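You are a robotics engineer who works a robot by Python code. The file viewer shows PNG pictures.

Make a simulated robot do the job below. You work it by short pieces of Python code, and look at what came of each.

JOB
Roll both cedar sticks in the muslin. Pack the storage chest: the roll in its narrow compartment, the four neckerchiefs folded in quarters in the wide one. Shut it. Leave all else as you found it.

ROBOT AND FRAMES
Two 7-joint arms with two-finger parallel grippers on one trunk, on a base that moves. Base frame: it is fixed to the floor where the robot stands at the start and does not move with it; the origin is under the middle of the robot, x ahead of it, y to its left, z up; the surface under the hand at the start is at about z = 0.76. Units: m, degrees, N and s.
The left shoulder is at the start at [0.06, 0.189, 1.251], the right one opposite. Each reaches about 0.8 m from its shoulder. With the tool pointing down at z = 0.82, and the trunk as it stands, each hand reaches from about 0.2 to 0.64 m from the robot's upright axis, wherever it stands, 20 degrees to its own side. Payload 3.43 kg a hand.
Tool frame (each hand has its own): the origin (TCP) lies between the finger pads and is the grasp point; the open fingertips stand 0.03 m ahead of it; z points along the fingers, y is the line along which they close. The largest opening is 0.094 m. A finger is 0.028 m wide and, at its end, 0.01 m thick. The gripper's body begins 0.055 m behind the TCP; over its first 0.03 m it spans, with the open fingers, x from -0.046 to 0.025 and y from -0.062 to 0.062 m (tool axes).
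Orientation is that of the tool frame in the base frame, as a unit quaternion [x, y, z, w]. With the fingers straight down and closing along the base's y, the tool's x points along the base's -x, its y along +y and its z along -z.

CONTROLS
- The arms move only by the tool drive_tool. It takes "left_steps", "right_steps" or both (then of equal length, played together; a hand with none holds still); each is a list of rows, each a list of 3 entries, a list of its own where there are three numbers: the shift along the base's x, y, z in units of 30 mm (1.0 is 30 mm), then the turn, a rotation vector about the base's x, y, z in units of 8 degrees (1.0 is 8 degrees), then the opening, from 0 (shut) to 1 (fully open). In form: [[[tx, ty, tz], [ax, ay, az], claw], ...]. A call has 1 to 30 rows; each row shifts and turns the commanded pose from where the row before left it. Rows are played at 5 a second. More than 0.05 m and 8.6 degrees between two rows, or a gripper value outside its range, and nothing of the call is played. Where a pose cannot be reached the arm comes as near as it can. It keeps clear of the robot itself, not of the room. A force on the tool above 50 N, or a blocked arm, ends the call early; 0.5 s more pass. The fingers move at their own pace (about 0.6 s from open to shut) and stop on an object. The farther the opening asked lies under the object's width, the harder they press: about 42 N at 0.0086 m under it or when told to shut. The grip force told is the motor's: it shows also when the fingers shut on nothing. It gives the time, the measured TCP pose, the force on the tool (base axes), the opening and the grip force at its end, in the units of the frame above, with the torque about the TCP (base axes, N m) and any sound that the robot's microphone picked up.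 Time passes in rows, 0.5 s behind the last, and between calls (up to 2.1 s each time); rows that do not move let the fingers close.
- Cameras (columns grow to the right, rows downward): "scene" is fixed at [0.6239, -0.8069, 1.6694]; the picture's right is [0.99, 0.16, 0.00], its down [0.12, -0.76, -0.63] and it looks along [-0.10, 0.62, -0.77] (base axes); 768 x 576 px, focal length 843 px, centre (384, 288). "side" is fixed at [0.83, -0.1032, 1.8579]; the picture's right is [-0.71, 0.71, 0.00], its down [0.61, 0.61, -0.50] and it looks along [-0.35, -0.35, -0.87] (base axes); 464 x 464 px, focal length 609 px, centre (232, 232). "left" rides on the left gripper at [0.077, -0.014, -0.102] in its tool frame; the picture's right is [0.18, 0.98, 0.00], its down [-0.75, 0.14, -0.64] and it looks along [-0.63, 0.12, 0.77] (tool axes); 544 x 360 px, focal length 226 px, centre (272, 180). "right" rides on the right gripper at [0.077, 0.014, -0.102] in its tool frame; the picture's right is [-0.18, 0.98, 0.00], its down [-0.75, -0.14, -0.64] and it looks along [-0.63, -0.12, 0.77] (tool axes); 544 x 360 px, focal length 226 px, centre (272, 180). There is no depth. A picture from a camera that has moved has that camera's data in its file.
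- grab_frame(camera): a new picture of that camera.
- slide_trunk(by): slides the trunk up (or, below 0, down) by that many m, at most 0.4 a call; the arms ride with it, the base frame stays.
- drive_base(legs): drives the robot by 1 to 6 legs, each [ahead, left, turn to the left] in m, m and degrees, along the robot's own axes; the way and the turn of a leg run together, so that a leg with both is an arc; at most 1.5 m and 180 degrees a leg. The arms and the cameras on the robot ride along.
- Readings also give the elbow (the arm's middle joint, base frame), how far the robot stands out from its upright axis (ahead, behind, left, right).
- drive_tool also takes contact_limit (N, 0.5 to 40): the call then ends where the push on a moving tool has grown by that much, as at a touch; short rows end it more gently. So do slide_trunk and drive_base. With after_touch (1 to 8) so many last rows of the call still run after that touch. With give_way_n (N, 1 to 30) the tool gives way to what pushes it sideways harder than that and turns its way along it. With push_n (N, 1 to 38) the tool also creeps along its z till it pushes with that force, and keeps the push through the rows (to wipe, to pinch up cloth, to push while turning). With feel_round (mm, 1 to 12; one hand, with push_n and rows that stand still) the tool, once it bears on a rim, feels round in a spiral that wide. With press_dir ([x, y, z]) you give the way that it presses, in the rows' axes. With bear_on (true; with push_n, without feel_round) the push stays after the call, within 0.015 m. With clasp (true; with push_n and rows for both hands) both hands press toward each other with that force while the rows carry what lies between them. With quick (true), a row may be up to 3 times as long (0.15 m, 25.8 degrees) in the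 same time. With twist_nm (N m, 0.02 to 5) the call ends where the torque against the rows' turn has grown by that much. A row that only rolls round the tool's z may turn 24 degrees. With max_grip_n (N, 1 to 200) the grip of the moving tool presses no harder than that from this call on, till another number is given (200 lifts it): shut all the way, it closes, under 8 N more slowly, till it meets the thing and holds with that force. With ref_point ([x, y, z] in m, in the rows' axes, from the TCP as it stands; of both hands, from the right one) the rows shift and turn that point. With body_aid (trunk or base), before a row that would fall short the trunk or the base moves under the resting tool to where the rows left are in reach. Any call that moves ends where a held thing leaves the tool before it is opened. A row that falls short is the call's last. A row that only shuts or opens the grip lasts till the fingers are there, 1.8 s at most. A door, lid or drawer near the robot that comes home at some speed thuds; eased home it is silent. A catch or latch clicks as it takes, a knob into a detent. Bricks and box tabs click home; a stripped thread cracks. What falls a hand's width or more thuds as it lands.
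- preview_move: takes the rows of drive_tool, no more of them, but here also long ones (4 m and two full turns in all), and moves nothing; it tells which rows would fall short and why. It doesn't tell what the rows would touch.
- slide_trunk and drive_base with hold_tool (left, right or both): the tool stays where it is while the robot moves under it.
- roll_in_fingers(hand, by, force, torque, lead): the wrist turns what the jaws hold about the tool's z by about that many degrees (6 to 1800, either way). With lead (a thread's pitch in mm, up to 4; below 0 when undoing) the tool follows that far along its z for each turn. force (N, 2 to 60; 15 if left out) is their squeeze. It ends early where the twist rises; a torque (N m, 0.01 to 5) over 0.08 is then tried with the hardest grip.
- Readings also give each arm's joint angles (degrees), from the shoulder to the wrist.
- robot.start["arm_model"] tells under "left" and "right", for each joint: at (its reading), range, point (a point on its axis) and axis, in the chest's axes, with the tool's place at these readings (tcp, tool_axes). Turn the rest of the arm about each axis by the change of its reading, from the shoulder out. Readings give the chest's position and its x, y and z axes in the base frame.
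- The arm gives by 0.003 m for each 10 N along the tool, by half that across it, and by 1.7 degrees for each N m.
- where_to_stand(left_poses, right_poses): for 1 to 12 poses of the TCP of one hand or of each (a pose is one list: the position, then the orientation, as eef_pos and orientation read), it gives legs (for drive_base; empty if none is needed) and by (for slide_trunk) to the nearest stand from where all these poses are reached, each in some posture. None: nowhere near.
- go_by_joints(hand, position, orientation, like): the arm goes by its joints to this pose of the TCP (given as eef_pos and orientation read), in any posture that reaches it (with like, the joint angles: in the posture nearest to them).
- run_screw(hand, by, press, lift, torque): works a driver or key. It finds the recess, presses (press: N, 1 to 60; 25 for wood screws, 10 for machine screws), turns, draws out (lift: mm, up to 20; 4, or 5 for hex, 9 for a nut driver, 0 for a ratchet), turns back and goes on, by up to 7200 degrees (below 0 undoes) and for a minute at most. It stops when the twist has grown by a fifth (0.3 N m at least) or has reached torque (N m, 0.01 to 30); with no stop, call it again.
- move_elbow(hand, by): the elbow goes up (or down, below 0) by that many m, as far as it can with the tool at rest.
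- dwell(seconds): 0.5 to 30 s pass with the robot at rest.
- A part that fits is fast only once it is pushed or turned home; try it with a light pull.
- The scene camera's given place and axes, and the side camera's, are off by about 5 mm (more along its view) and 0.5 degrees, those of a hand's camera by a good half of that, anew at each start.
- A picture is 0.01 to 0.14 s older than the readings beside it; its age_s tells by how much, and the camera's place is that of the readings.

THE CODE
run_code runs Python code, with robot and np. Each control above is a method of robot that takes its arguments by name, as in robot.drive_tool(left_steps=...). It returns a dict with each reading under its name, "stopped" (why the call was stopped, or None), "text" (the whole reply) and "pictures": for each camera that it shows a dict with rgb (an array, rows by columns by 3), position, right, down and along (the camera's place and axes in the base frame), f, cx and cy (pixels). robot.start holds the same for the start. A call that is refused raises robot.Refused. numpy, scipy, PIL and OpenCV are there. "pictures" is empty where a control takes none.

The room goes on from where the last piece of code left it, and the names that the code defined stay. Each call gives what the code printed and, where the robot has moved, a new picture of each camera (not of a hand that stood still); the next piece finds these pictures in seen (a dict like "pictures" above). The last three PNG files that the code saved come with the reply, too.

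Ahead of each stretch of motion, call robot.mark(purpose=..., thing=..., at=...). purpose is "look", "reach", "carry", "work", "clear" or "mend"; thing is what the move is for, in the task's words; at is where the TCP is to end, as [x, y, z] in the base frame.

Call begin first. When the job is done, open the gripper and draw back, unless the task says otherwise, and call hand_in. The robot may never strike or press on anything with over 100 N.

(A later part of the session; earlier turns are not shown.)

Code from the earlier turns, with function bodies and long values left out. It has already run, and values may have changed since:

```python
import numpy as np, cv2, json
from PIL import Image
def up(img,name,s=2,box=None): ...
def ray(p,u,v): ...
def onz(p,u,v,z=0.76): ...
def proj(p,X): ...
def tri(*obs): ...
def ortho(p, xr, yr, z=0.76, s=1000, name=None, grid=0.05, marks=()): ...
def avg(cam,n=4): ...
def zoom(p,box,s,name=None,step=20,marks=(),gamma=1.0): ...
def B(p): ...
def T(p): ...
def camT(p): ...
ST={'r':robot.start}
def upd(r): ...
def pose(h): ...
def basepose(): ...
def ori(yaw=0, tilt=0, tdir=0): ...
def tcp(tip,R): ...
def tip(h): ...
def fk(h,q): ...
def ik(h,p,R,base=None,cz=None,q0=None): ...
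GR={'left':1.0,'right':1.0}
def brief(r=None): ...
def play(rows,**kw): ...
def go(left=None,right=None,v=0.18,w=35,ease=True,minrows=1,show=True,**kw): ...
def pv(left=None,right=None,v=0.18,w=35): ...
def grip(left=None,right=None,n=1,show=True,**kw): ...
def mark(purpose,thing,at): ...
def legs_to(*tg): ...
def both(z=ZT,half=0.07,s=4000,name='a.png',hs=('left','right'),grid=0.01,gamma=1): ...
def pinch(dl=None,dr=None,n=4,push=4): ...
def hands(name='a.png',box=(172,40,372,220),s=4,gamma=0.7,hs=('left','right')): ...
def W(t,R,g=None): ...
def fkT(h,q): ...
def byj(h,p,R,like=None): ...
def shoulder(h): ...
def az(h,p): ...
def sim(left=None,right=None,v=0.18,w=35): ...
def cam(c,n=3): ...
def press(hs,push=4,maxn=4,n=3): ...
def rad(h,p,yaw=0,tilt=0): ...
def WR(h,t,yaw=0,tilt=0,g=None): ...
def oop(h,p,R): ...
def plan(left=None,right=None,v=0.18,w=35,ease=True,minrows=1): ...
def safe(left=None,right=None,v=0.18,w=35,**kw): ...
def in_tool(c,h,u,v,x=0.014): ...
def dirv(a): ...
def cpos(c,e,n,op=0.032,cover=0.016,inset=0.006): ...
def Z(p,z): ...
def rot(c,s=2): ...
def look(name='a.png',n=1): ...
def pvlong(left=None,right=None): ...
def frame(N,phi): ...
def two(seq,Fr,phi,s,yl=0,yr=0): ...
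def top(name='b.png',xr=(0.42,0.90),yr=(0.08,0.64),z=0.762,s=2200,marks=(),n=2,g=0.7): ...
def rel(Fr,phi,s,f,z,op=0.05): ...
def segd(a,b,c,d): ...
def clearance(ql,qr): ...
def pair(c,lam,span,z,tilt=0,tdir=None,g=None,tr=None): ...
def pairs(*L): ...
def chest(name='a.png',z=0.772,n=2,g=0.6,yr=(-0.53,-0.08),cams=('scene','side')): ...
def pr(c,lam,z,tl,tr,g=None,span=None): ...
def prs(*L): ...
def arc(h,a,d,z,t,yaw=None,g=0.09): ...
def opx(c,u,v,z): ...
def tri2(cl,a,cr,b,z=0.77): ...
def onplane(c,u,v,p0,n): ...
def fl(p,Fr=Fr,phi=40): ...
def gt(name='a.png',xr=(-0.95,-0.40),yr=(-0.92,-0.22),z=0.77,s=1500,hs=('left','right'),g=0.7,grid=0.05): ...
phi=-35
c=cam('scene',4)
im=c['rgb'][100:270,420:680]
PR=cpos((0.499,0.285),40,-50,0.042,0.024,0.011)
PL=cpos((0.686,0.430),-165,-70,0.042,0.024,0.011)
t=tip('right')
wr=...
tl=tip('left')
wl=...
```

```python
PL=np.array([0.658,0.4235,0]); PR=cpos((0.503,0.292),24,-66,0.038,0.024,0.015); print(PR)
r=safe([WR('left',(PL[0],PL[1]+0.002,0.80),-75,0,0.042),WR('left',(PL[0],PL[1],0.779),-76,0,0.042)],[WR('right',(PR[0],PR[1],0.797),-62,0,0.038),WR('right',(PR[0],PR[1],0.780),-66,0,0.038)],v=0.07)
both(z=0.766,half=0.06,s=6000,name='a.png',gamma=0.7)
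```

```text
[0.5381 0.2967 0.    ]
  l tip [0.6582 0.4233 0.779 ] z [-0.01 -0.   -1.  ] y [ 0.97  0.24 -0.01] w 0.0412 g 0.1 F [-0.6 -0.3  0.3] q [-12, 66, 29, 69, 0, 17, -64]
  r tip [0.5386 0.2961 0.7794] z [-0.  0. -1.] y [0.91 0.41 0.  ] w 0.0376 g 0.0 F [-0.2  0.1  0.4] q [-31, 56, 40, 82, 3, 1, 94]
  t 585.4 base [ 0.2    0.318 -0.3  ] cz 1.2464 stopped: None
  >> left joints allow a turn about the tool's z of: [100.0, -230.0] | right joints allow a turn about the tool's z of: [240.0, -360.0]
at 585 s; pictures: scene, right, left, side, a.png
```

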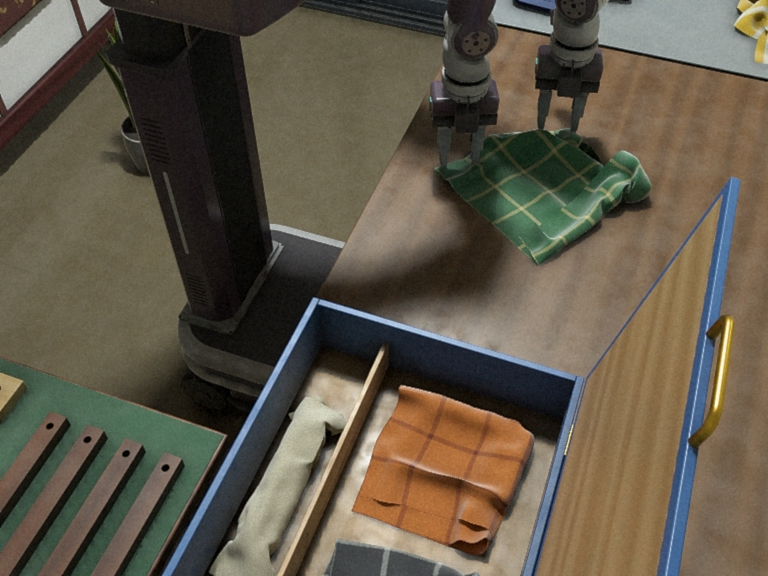

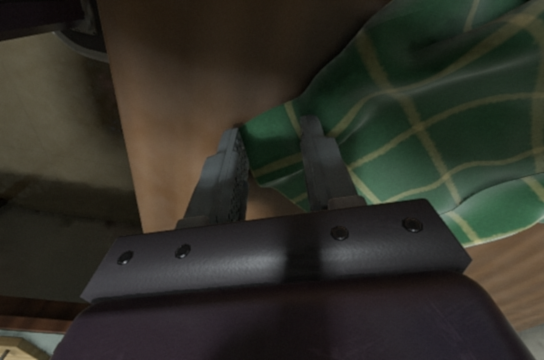

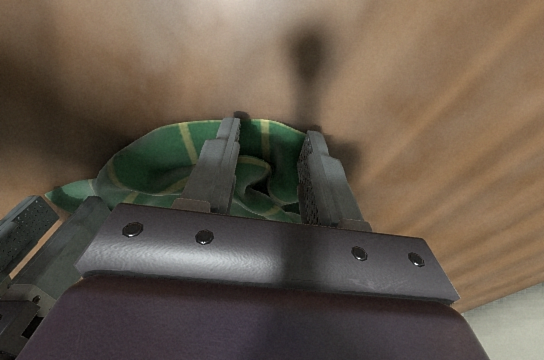

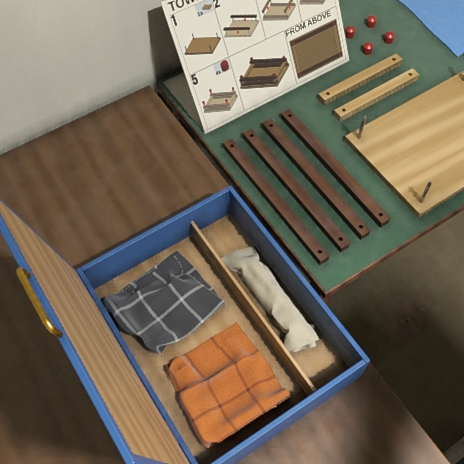

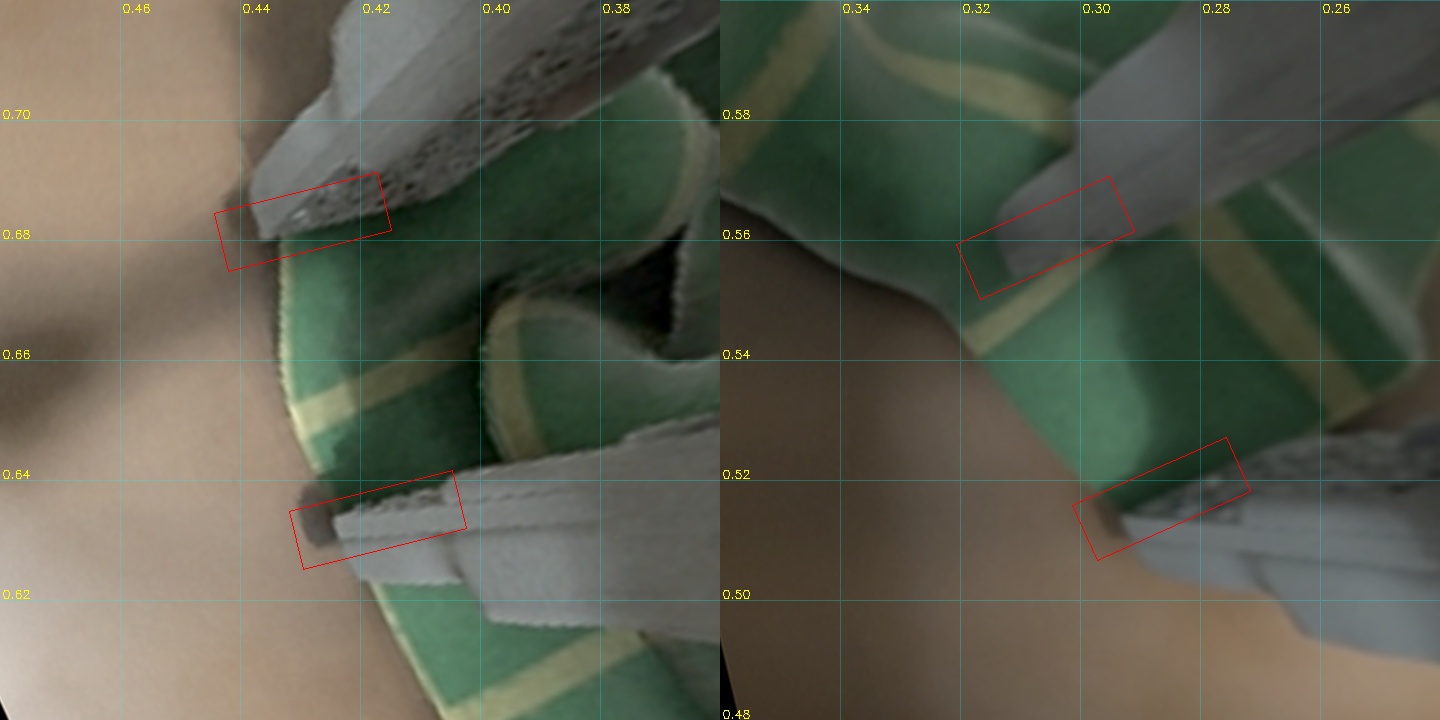

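```python
r=safe([WR('left',(PL[0]-0.001,PL[1]-0.001,0.763),-76,0,0.042)],[WR('right',(PR[0],PR[1],0.768),-66,0,0.038)],v=0.05,show=False)
press(['left','right'],push=10)
r=pinch(np.zeros(3),np.zeros(3),push=10)
hands('a.png',box=(152,30,392,230),s=4,gamma=0.6)
```

```text
press [np.float64(1.5), np.float64(0.2)] [np.float64(0.7606), np.float64(0.7687)]
  press [np.float64(8.2), np.float64(0.1)] [np.float64(0.7602), np.float64(0.7689)]
  press [np.float64(8.7), np.float64(0.2)] [np.float64(0.7601), np.float64(0.7687)]
  press [np.float64(12.0), np.float64(0.2)] [np.float64(0.76), np.float64(0.7688)]
  l tip [0.658  0.4221 0.7599] z [ 0.01 -0.   -1.  ] y [0.97 0.24 0.01] w 0.0313 g 0.4 F [-0.3 -0.3 10.1] q [-12, 69, 29, 66, 0, 15, -64]
  r tip [0.5381 0.2969 0.7685] z [ 0.  0. -1.] y [0.91 0.41 0.  ] w 0.0286 g 0.0 F [-0.   0.2  0.1] q [-31, 58, 41, 80, 4, 1, 93]
  t 589.8 base [ 0.2    0.318 -0.3  ] cz 1.2465 stopped: None
  >> right hand out of reach, approached as far as the arm can: row 1 (row 1: the arm can't take that pose from this posture; short by 0.0 m and 0.0 degrees) | left joints allow a turn about the tool's z of: [100.0, -230.0] | right joints allow a turn about the tool's z of: [240.0, -260.0]
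at 590 s; pictures: scene, right, left, side, a.png
```

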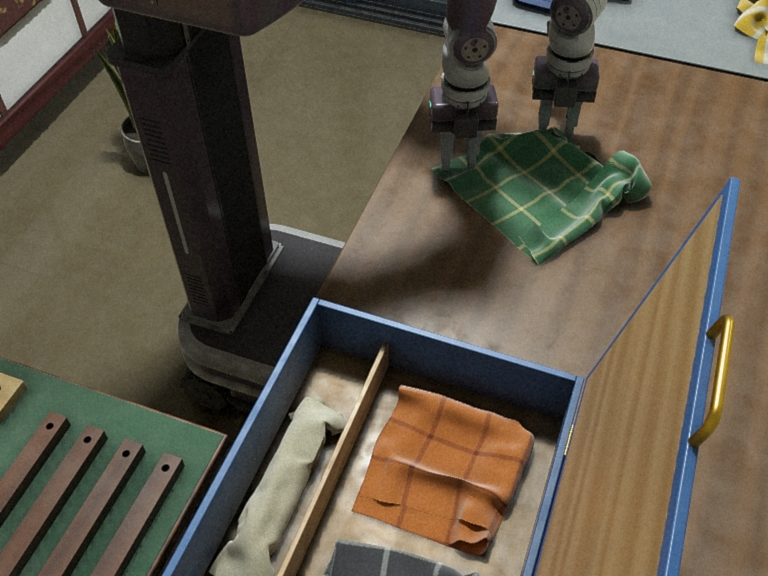

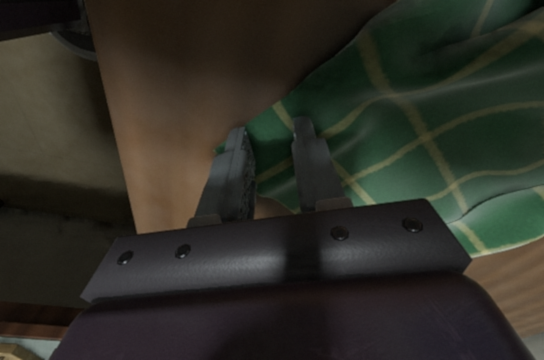

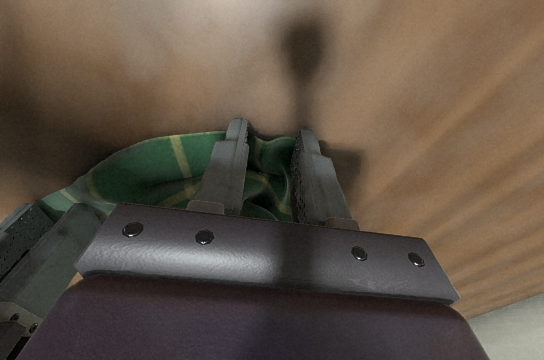

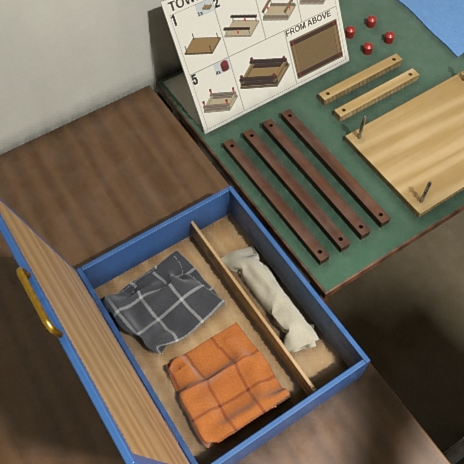

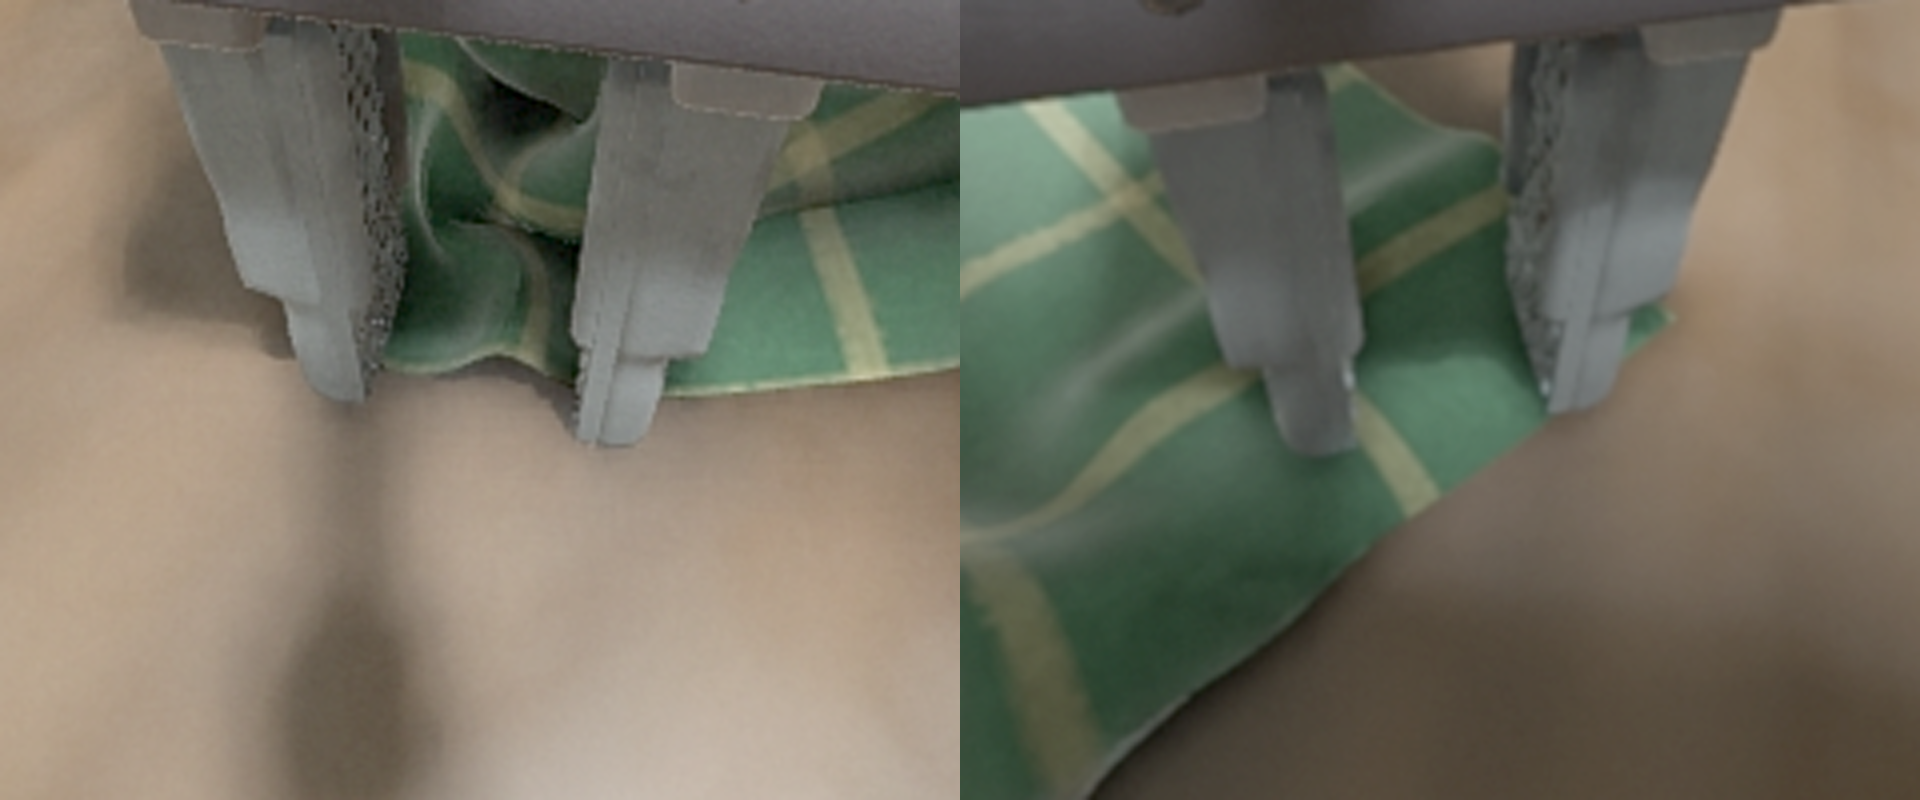

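```python
print(GR)
GR['left']=ST['r']['left_width']/0.094; GR['right']=ST['r']['right_width']/0.094
r=pinch(np.zeros(3),None,n=3,push=10)
both(z=0.763,half=0.06,s=6000,name='a.png',gamma=0.7)
hands('b.png',box=(152,30,392,230),s=4,gamma=0.6)
```

```text
{'left': 0.0, 'right': 0.0}
  l tip [0.6586 0.4223 0.7598] z [ 0.01 -0.01 -1.  ] y [0.97 0.24 0.01] w 0.0023 g 8.5 F [-0.4 -0.2  9.9] q [-12, 69, 29, 66, 1, 15, -65]
  r tip [0.5382 0.2969 0.7686] z [ 0.  0. -1.] y [0.91 0.41 0.  ] w 0.0286 g 0.0 F [-0.   0.1  0.2] q [-31, 58, 41, 80, 4, 1, 93]
  t 596.1 base [ 0.2    0.318 -0.3  ] cz 1.2465 stopped: None
  >> left joints allow a turn about the tool's z of: [100.0, -230.0]
at 596 s; pictures: scene, left, side, a.png, b.png
```

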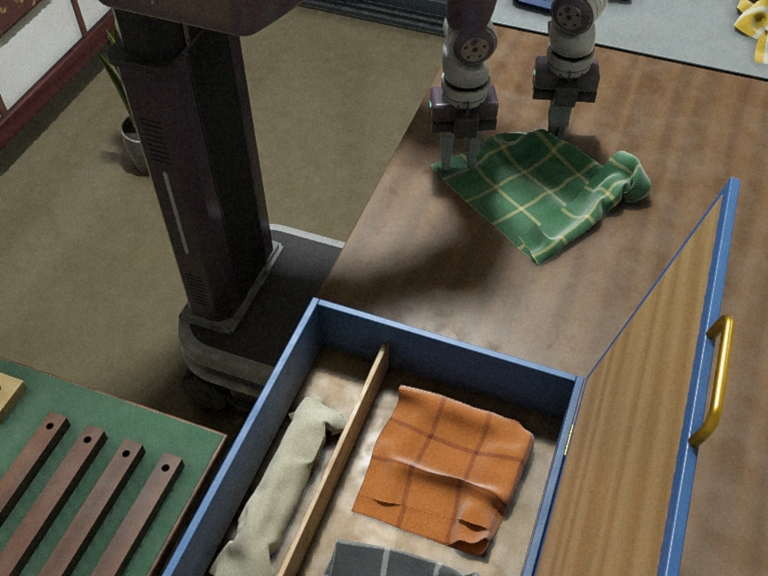

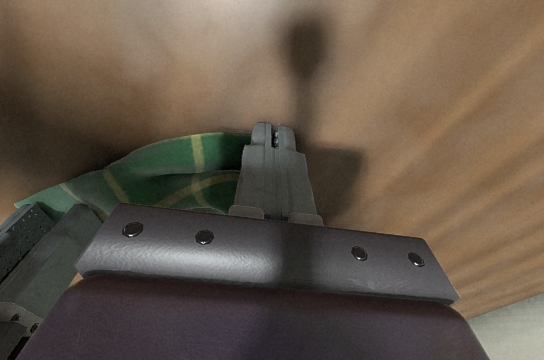

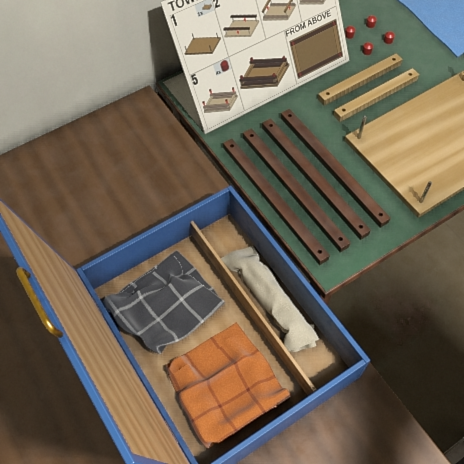

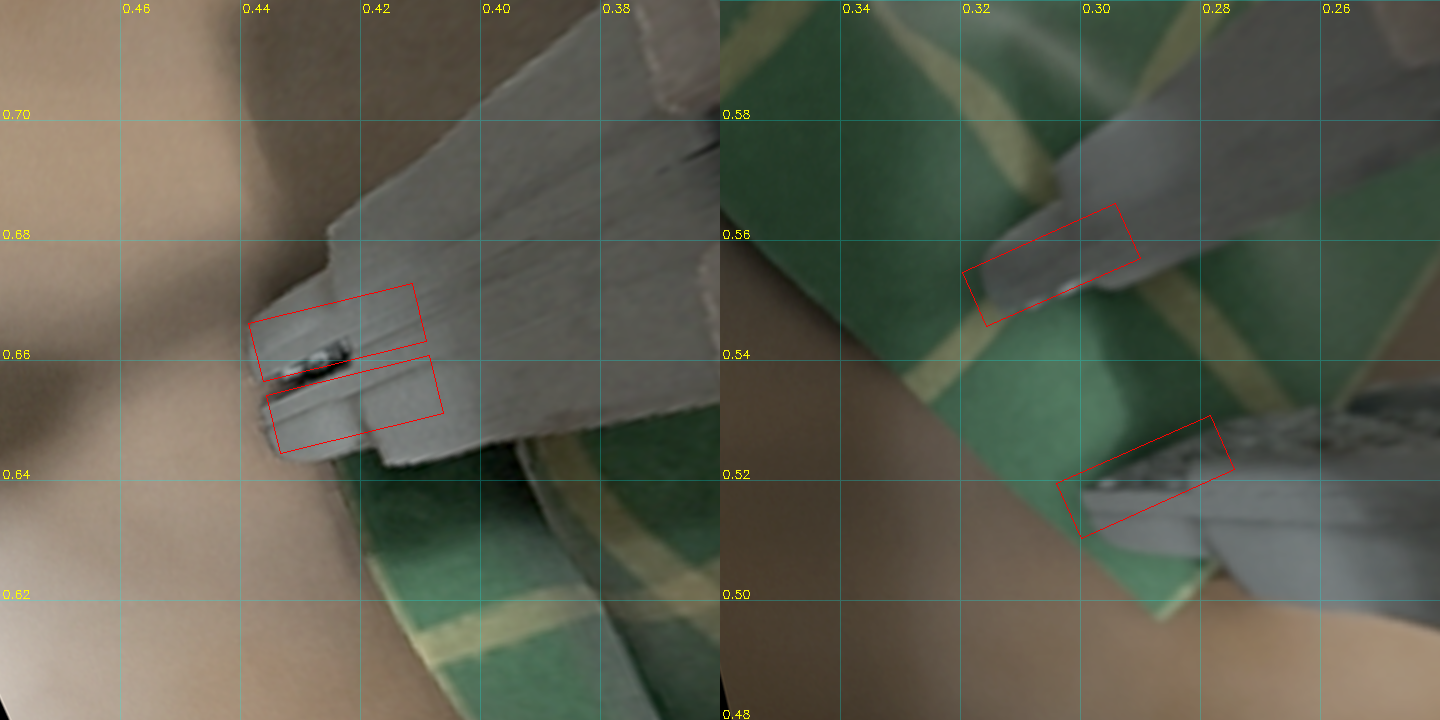

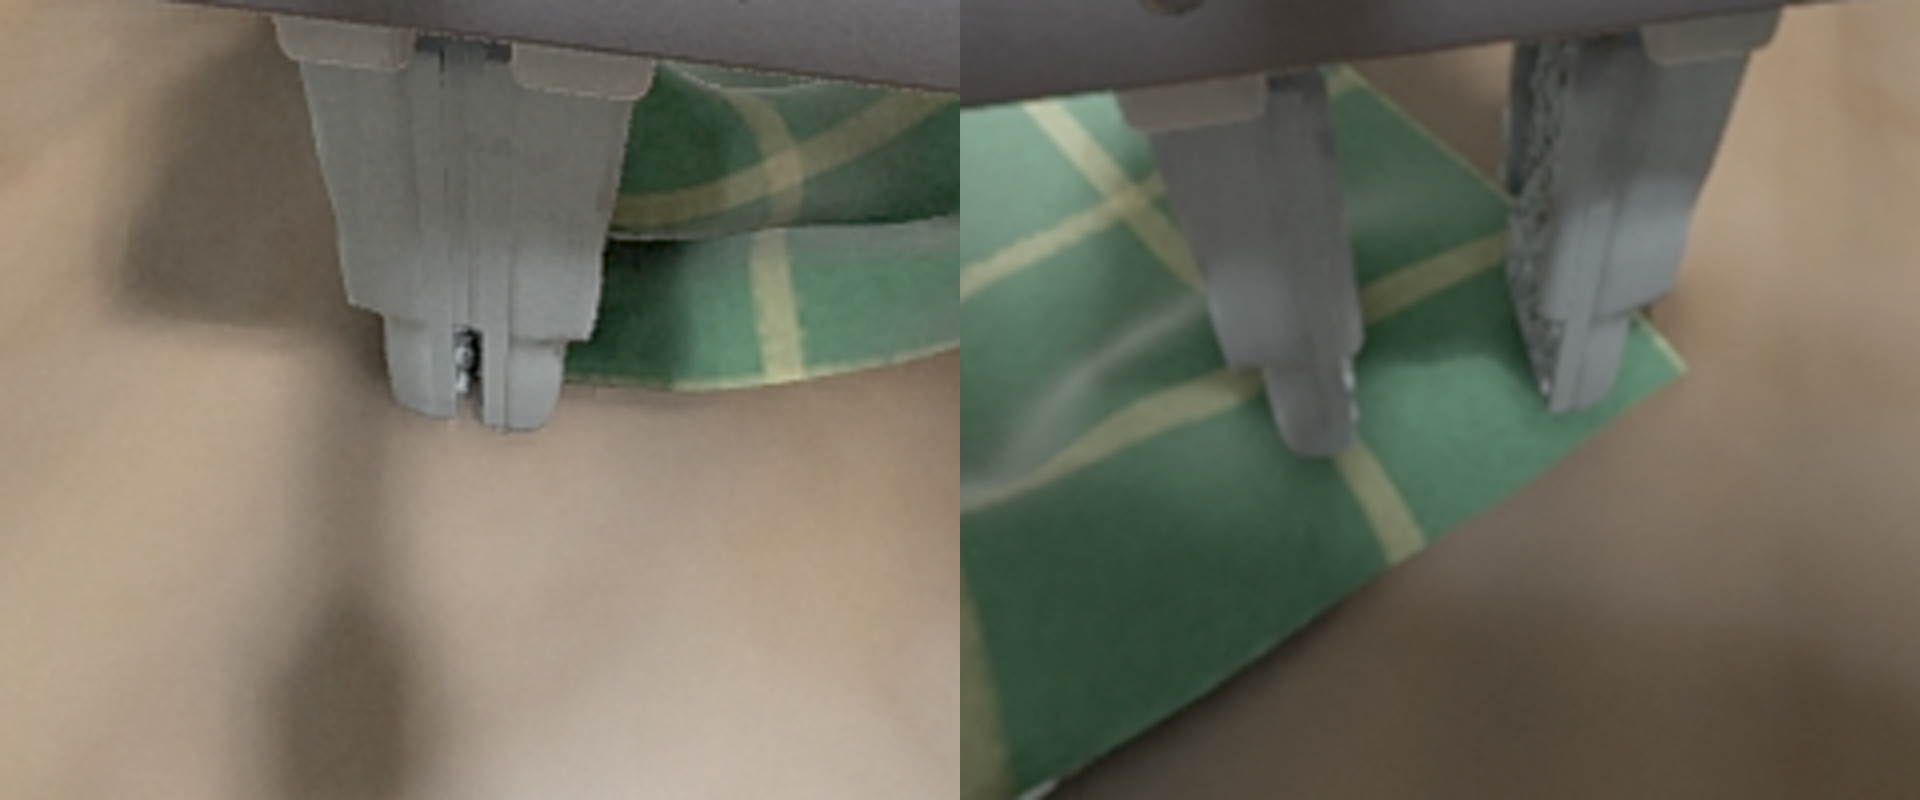

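```python
mark('mend','green neckerchief',(0.525,0.304,0.768))
r=upd(robot.drive_base(legs=[[-0.04,0,0]],hold_tool='both')); brief(r)
PR=cpos((0.4965,0.2865),49,-41,0.042,0.024,0.011); print(PR)
t=tip('right')
r=safe(None,[WR('right',(0.533,0.300,0.777),-56,0,0.036),WR('right',(PR[0],PR[1],0.775),-41,0,0.042)],v=0.05)
both(z=0.763,half=0.06,s=6000,name='a.png',gamma=0.7)
```

```text
l tip [0.6582 0.422  0.7597] z [ 0.01 -0.01 -1.  ] y [0.97 0.24 0.01] w 0.0023 g 8.3 F [ 0.3 -0.1  6.2] q [-11, 75, 23, 58, 0, 23, -66]
  r tip [0.5374 0.297  0.769 ] z [-0.  0. -1.] y [ 0.91  0.41 -0.  ] w 0.0286 g 0.0 F [-0.4 -0.1  0.1] q [-28, 61, 36, 75, 1, 7, 92]
  t 598.3 base [ 0.156  0.32  -0.2  ] cz 1.2463 stopped: None
[0.525  0.3041 0.    ]
  l tip [0.6583 0.4219 0.7601] z [ 0.01 -0.01 -1.  ] y [0.97 0.24 0.01] w 0.0023 g 8.7 F [-0.4 -0.5  0.7] q [-11, 75, 23, 58, 0, 23, -66]
  r tip [0.5256 0.3041 0.7751] z [-0. -0. -1.] y [ 0.66  0.76 -0.  ] w 0.0416 g 0.1 F [-0.1  0.1  0. ] q [-30, 59, 38, 77, -1, 6, 72]
  t 599.6 base [ 0.156  0.32  -0.2  ] cz 1.2465 stopped: None
  >> right joints allow a turn about the tool's z of: [100.0, -240.0]
at 600 s; pictures: scene, right, side, a.png
```

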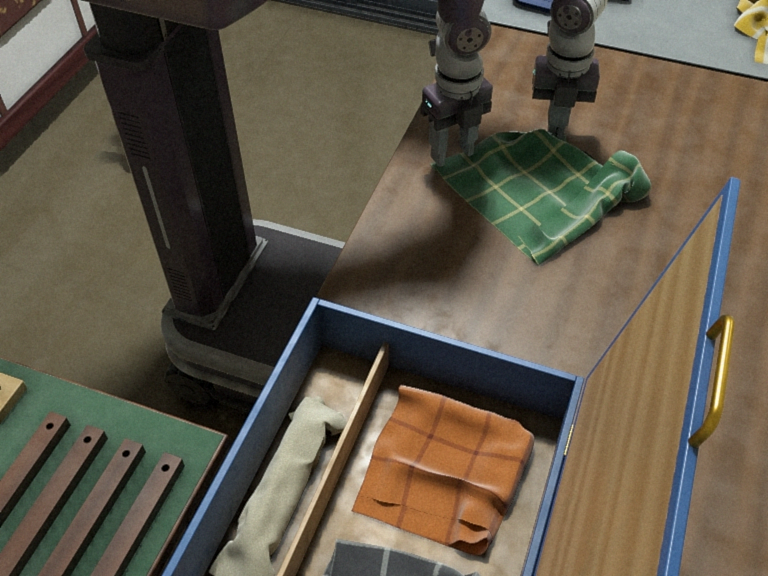

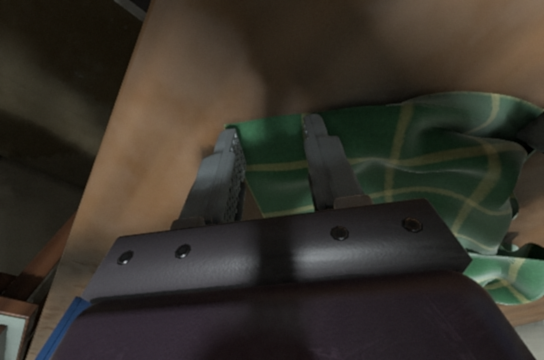

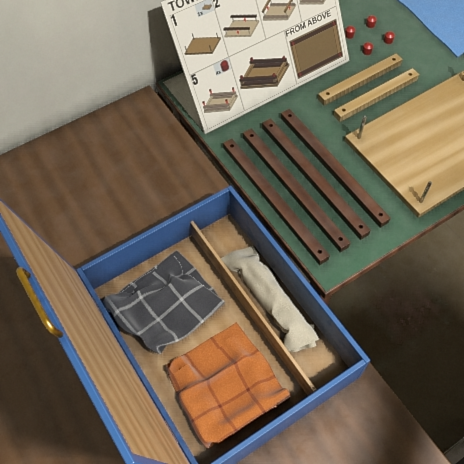

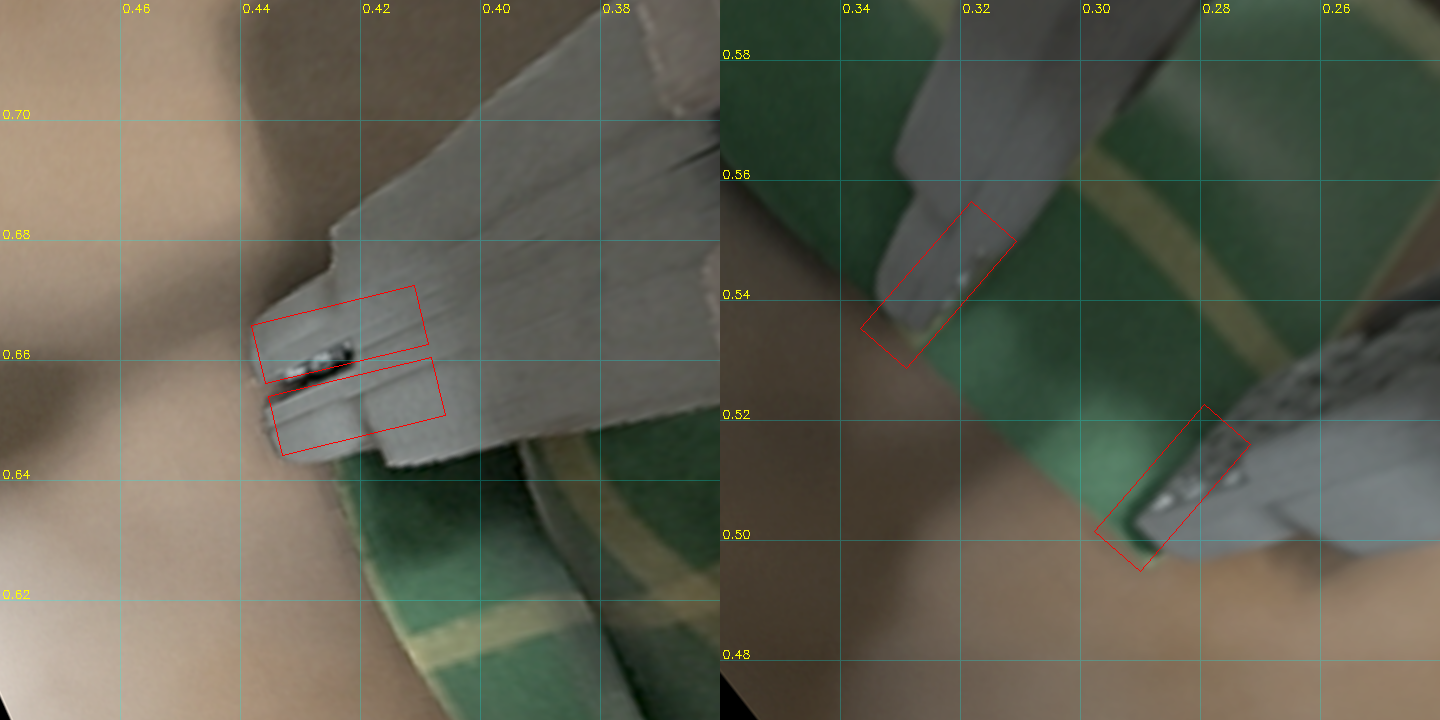

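```python
mark('reach','green neckerchief',(PR[0],PR[1],0.762))
r=safe(None,[WR('right',(PR[0]+0.0005,PR[1]+0.001,0.767),-41,0,0.042)],v=0.05,show=False)
r=press(['right'],push=10,maxn=3)
if T(r['right_force'])[2]>4:
    r=pinch(None,np.zeros(3),push=10)
else: brief(r)
```

```text
press [np.float64(12.4)] [np.float64(0.7634)]
  l tip [0.6582 0.4216 0.7602] z [ 0.01 -0.01 -1.  ] y [0.97 0.24 0.01] w 0.0023 g 8.1 F [-0.8 -0.6  1. ] q [-11, 75, 23, 58, 0, 23, -66]
  r tip [0.5264 0.3058 0.7644] z [ 0.01  0.01 -1.  ] y [0.66 0.76 0.01] w 0.0078 g 36.8 F [ 0.9 -1.5  9.2] q [-30, 61, 37, 76, 1, 6, 69]
  t 603.2 base [ 0.156  0.32  -0.2  ] cz 1.2465 stopped: None
  >> right joints allow a turn about the tool's z of: [260.0, -240.0]
at 603 s; pictures: scene, right, side
```

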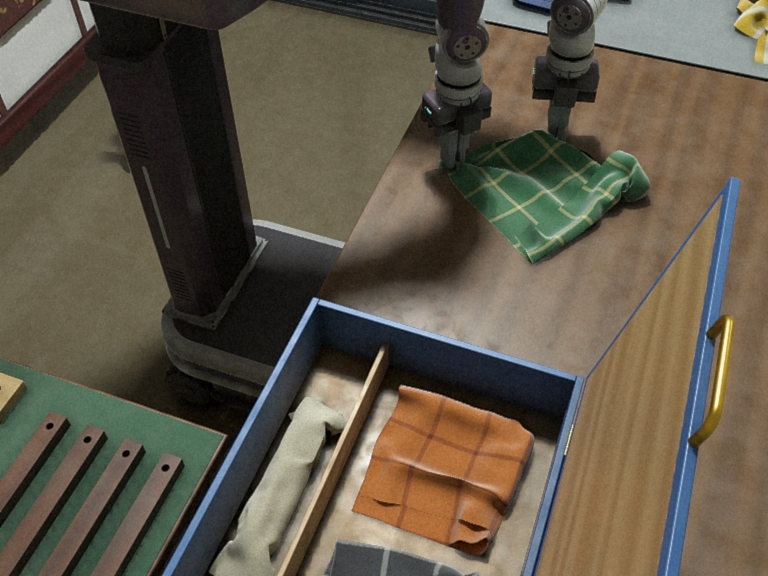

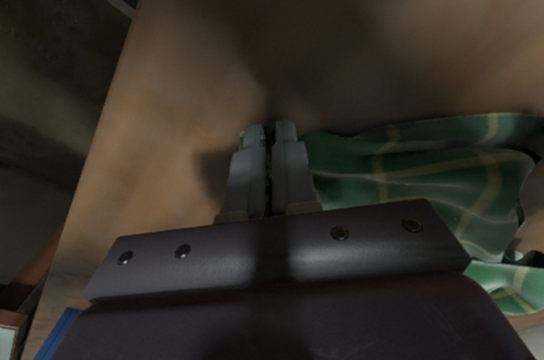

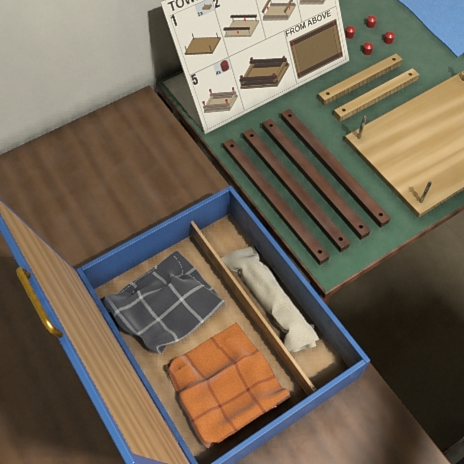

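```python
hands('b.png',box=(192,60,392,220),s=5,gamma=0.55)
c=cam('scene',4)
im=c['rgb'][100:270,420:680]
Image.fromarray(cv2.resize((255*(im/255.)**0.65).astype(np.uint8),None,fx=5,fy=5,interpolation=cv2.INTER_CUBIC)).save('a.png')
```

```text
at 603 s; pictures: b.png, a.png
```

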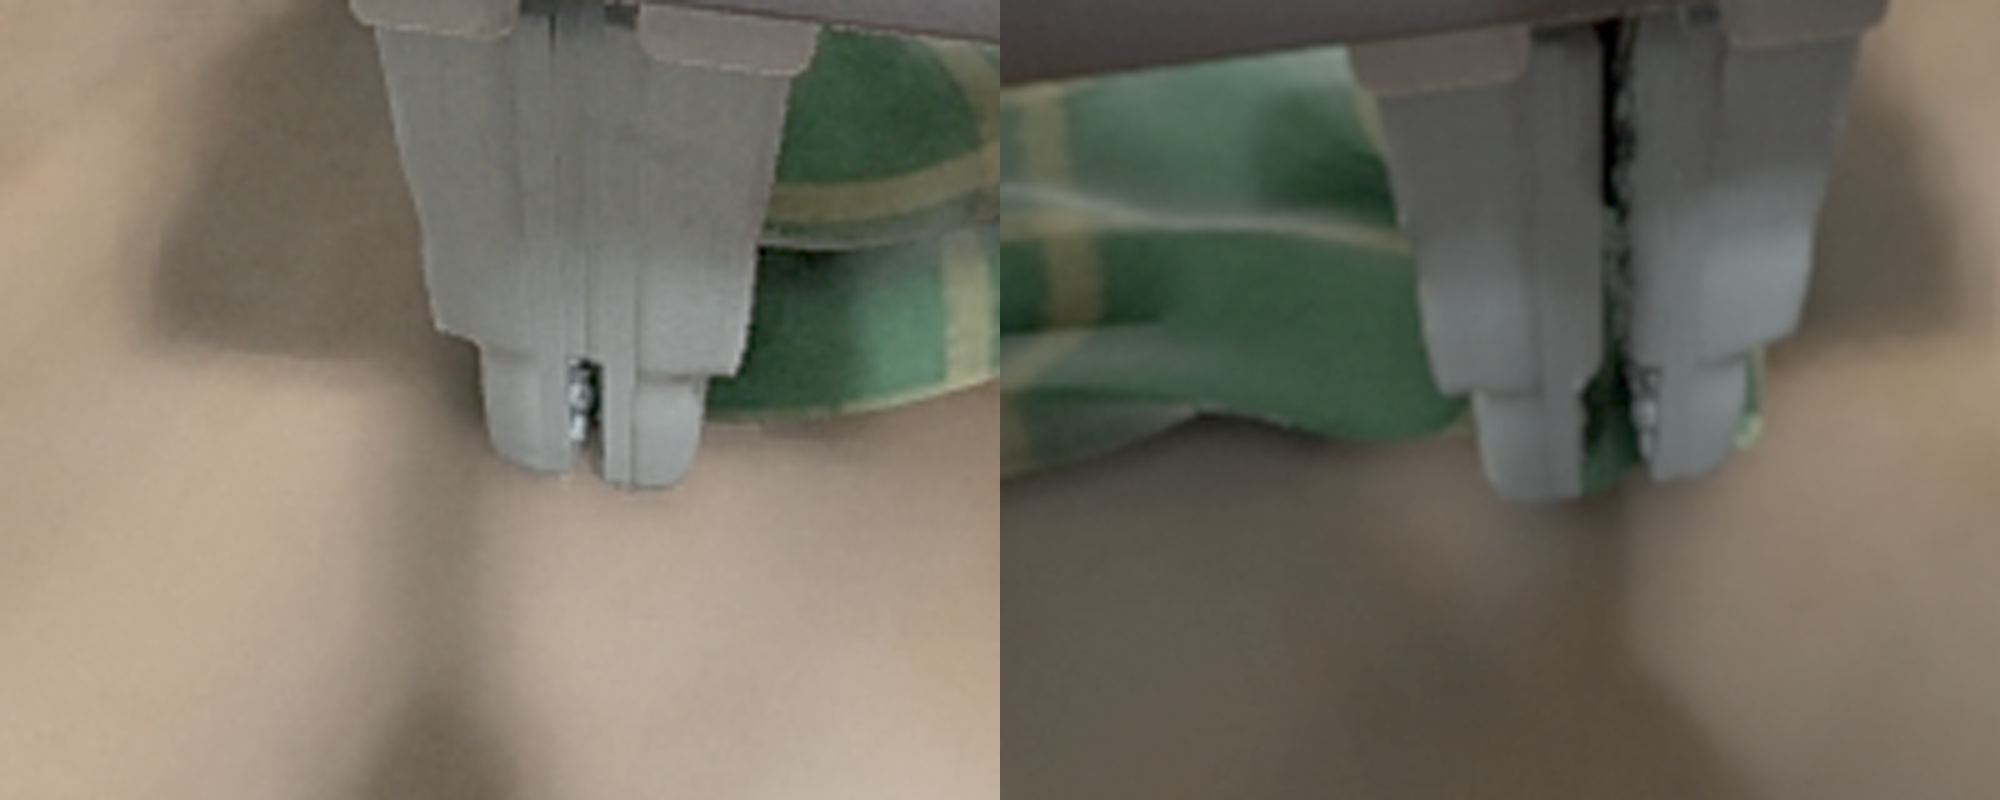

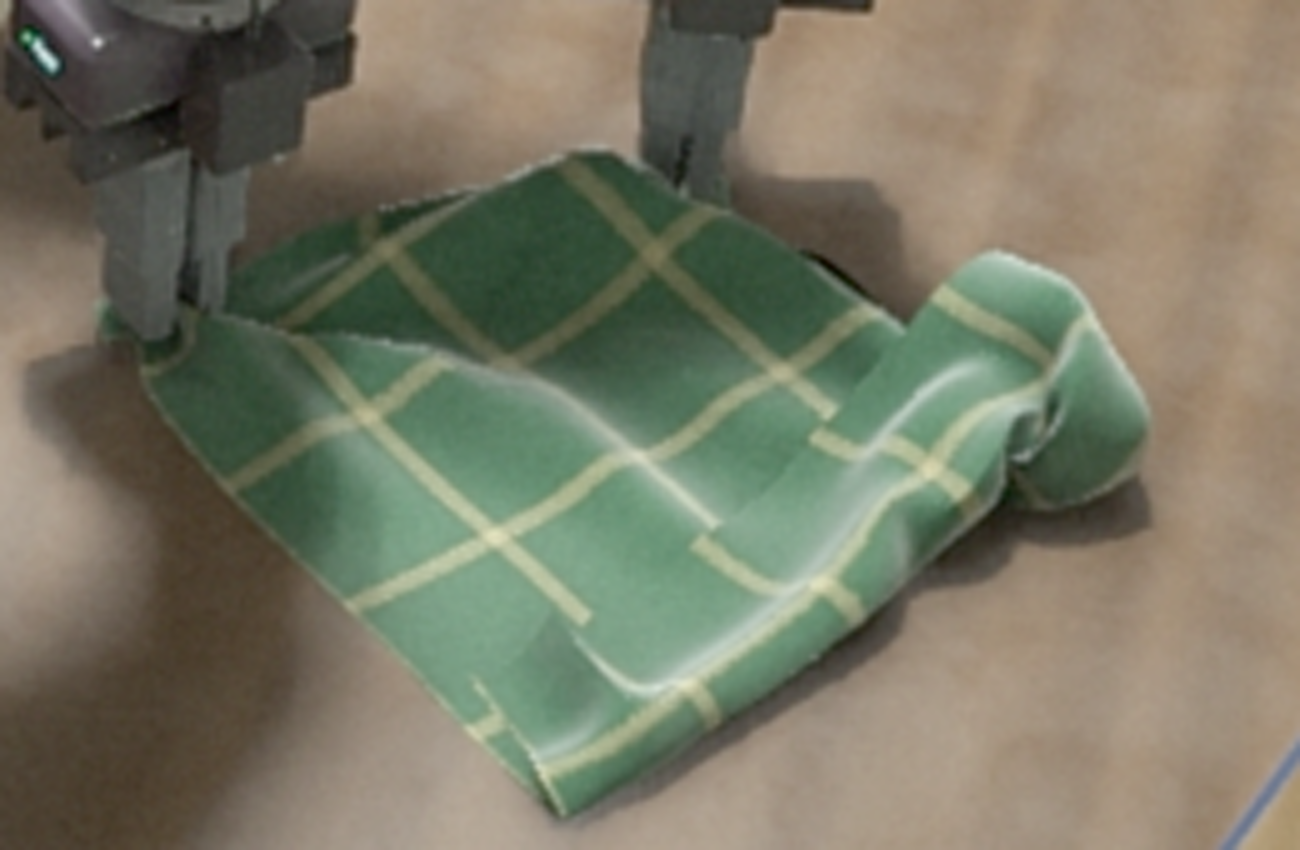

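```python
phi=40; Fr=frame((0.575,0.27),phi)
def hp(c,ph,z,s,t,yl=0,yr=0):
    F=frame(c,ph); return WR('left',F(0,s,z),ph+yl,t,0.0),WR('right',F(0,-s,z),ph+yr,t,0.0)
L=[hp((0.594,0.362),-49,0.80,0.088,0,-22,6),hp((0.605,0.33),-40,0.95,0.097,3,-4,0),hp((0.585,0.29),0,1.09,0.10,7),hp(Fr(-0.03,0,0),40,1.135,0.102,8)]
wl=[a for a,b in L]; wr=[b for a,b in L]
sim(wl,wr,0.14)
mark('carry','green neckerchief',Fr(-0.03,-0.102,1.135))
r=safe(wl,wr,v=[0.08,0.14,0.16,0.16],w=40)
hands('b.png',box=(20,0,524,220),s=2,gamma=0.6)
```

```text
left [(0, 26, -60), (0, 26, -50), (0, 29, -40), (0, 31, -30), (0, 33, -16), (0, 33, -1), (0, 33, 14), (0, 34, 30), (0, 35, 49), (0, 35, 69), (0, 35, 74)]
right [(0, 8, 71), (0, 8, 69), (0, 11, 65), (0, 14, 60), (0, 19, 44), (0, 26, 28), (0, 31, 12), (0, 35, -2), (0, 39, -17), (0, 41, -31), (0, 41, -34)]
  l tip [0.4897 0.3259 1.1357] z [ 0.12 -0.08 -0.99] y [-0.63  0.76 -0.14] w 0.0025 g 8.5 F [ 6.6 -9.9 -0.8] q [-34, -3, 25, 115, 0, 35, 74]
  r tip [0.6135 0.1738 1.1318] z [ 0.13  0.03 -0.99] y [-0.64  0.77 -0.06] w 0.0027 g 16.1 F [-7.4 10.   1. ] q [-6, 11, 20, 100, 1, 41, -35]
  t 607.5 base [ 0.156  0.32  -0.2  ] cz 1.2464 stopped: None
  >> left joints allow a turn about the tool's z of: [240.0, -90.0] | right joints allow a turn about the tool's z of: [200.0, -130.0]
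at 608 s; pictures: scene, right, left, side
```

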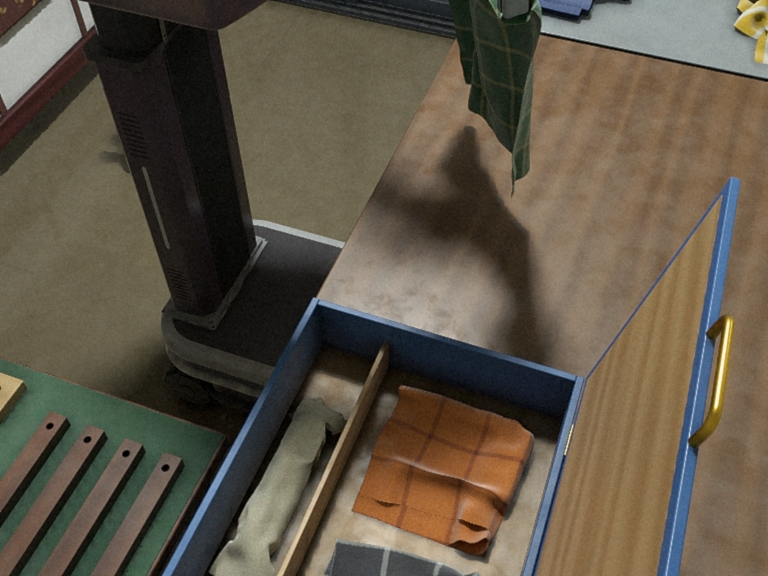

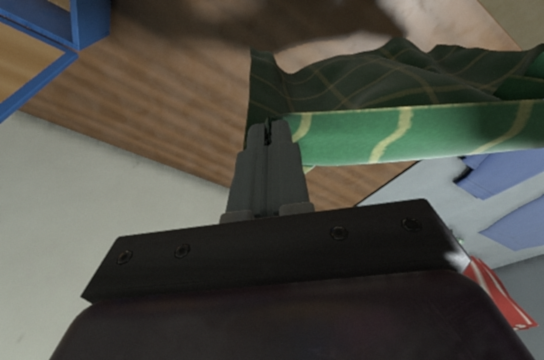

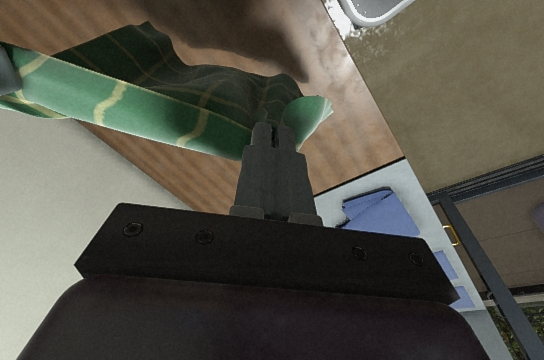

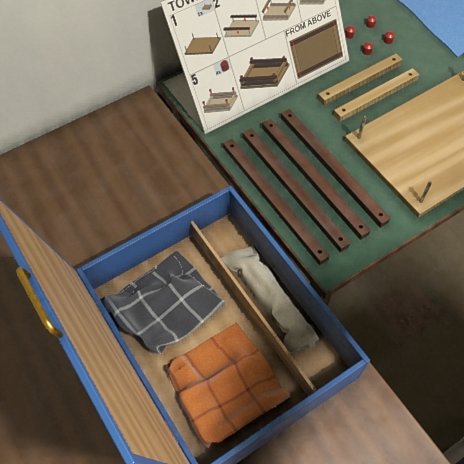

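```python
s=0.092
a,b=hp(Fr(-0.03,0,0),40,1.135,s,8)
r=safe([a],[b],v=0.05)
hands('b.png',box=(20,0,524,220),s=2,gamma=0.6)
c=cam('scene',3)
im=c['rgb'][0:220,400:640]
Image.fromarray(cv2.resize((255*(im/255.)**0.6).astype(np.uint8),None,fx=4,fy=4,interpolation=cv2.INTER_CUBIC)).save('a.png')
```

```text
l tip [0.4912 0.3237 1.1346] z [ 0.11 -0.08 -0.99] y [-0.63  0.76 -0.13] w 0.0023 g 8.8 F [ 1.8 -3.3 -0.2] q [-34, -2, 25, 114, 0, 36, 74]
  r tip [0.613  0.178  1.1348] z [ 0.14  0.01 -0.99] y [-0.64  0.76 -0.08] w 0.0021 g 13.8 F [-2.5  3.1  0.1] q [-7, 11, 20, 100, -1, 41, -32]
  t 611.1 base [ 0.156  0.32  -0.2  ] cz 1.2464 stopped: None
  >> left joints allow a turn about the tool's z of: [240.0, -90.0] | right joints allow a turn about the tool's z of: [200.0, -140.0]
at 612 s; pictures: scene, right, side, a.png
```

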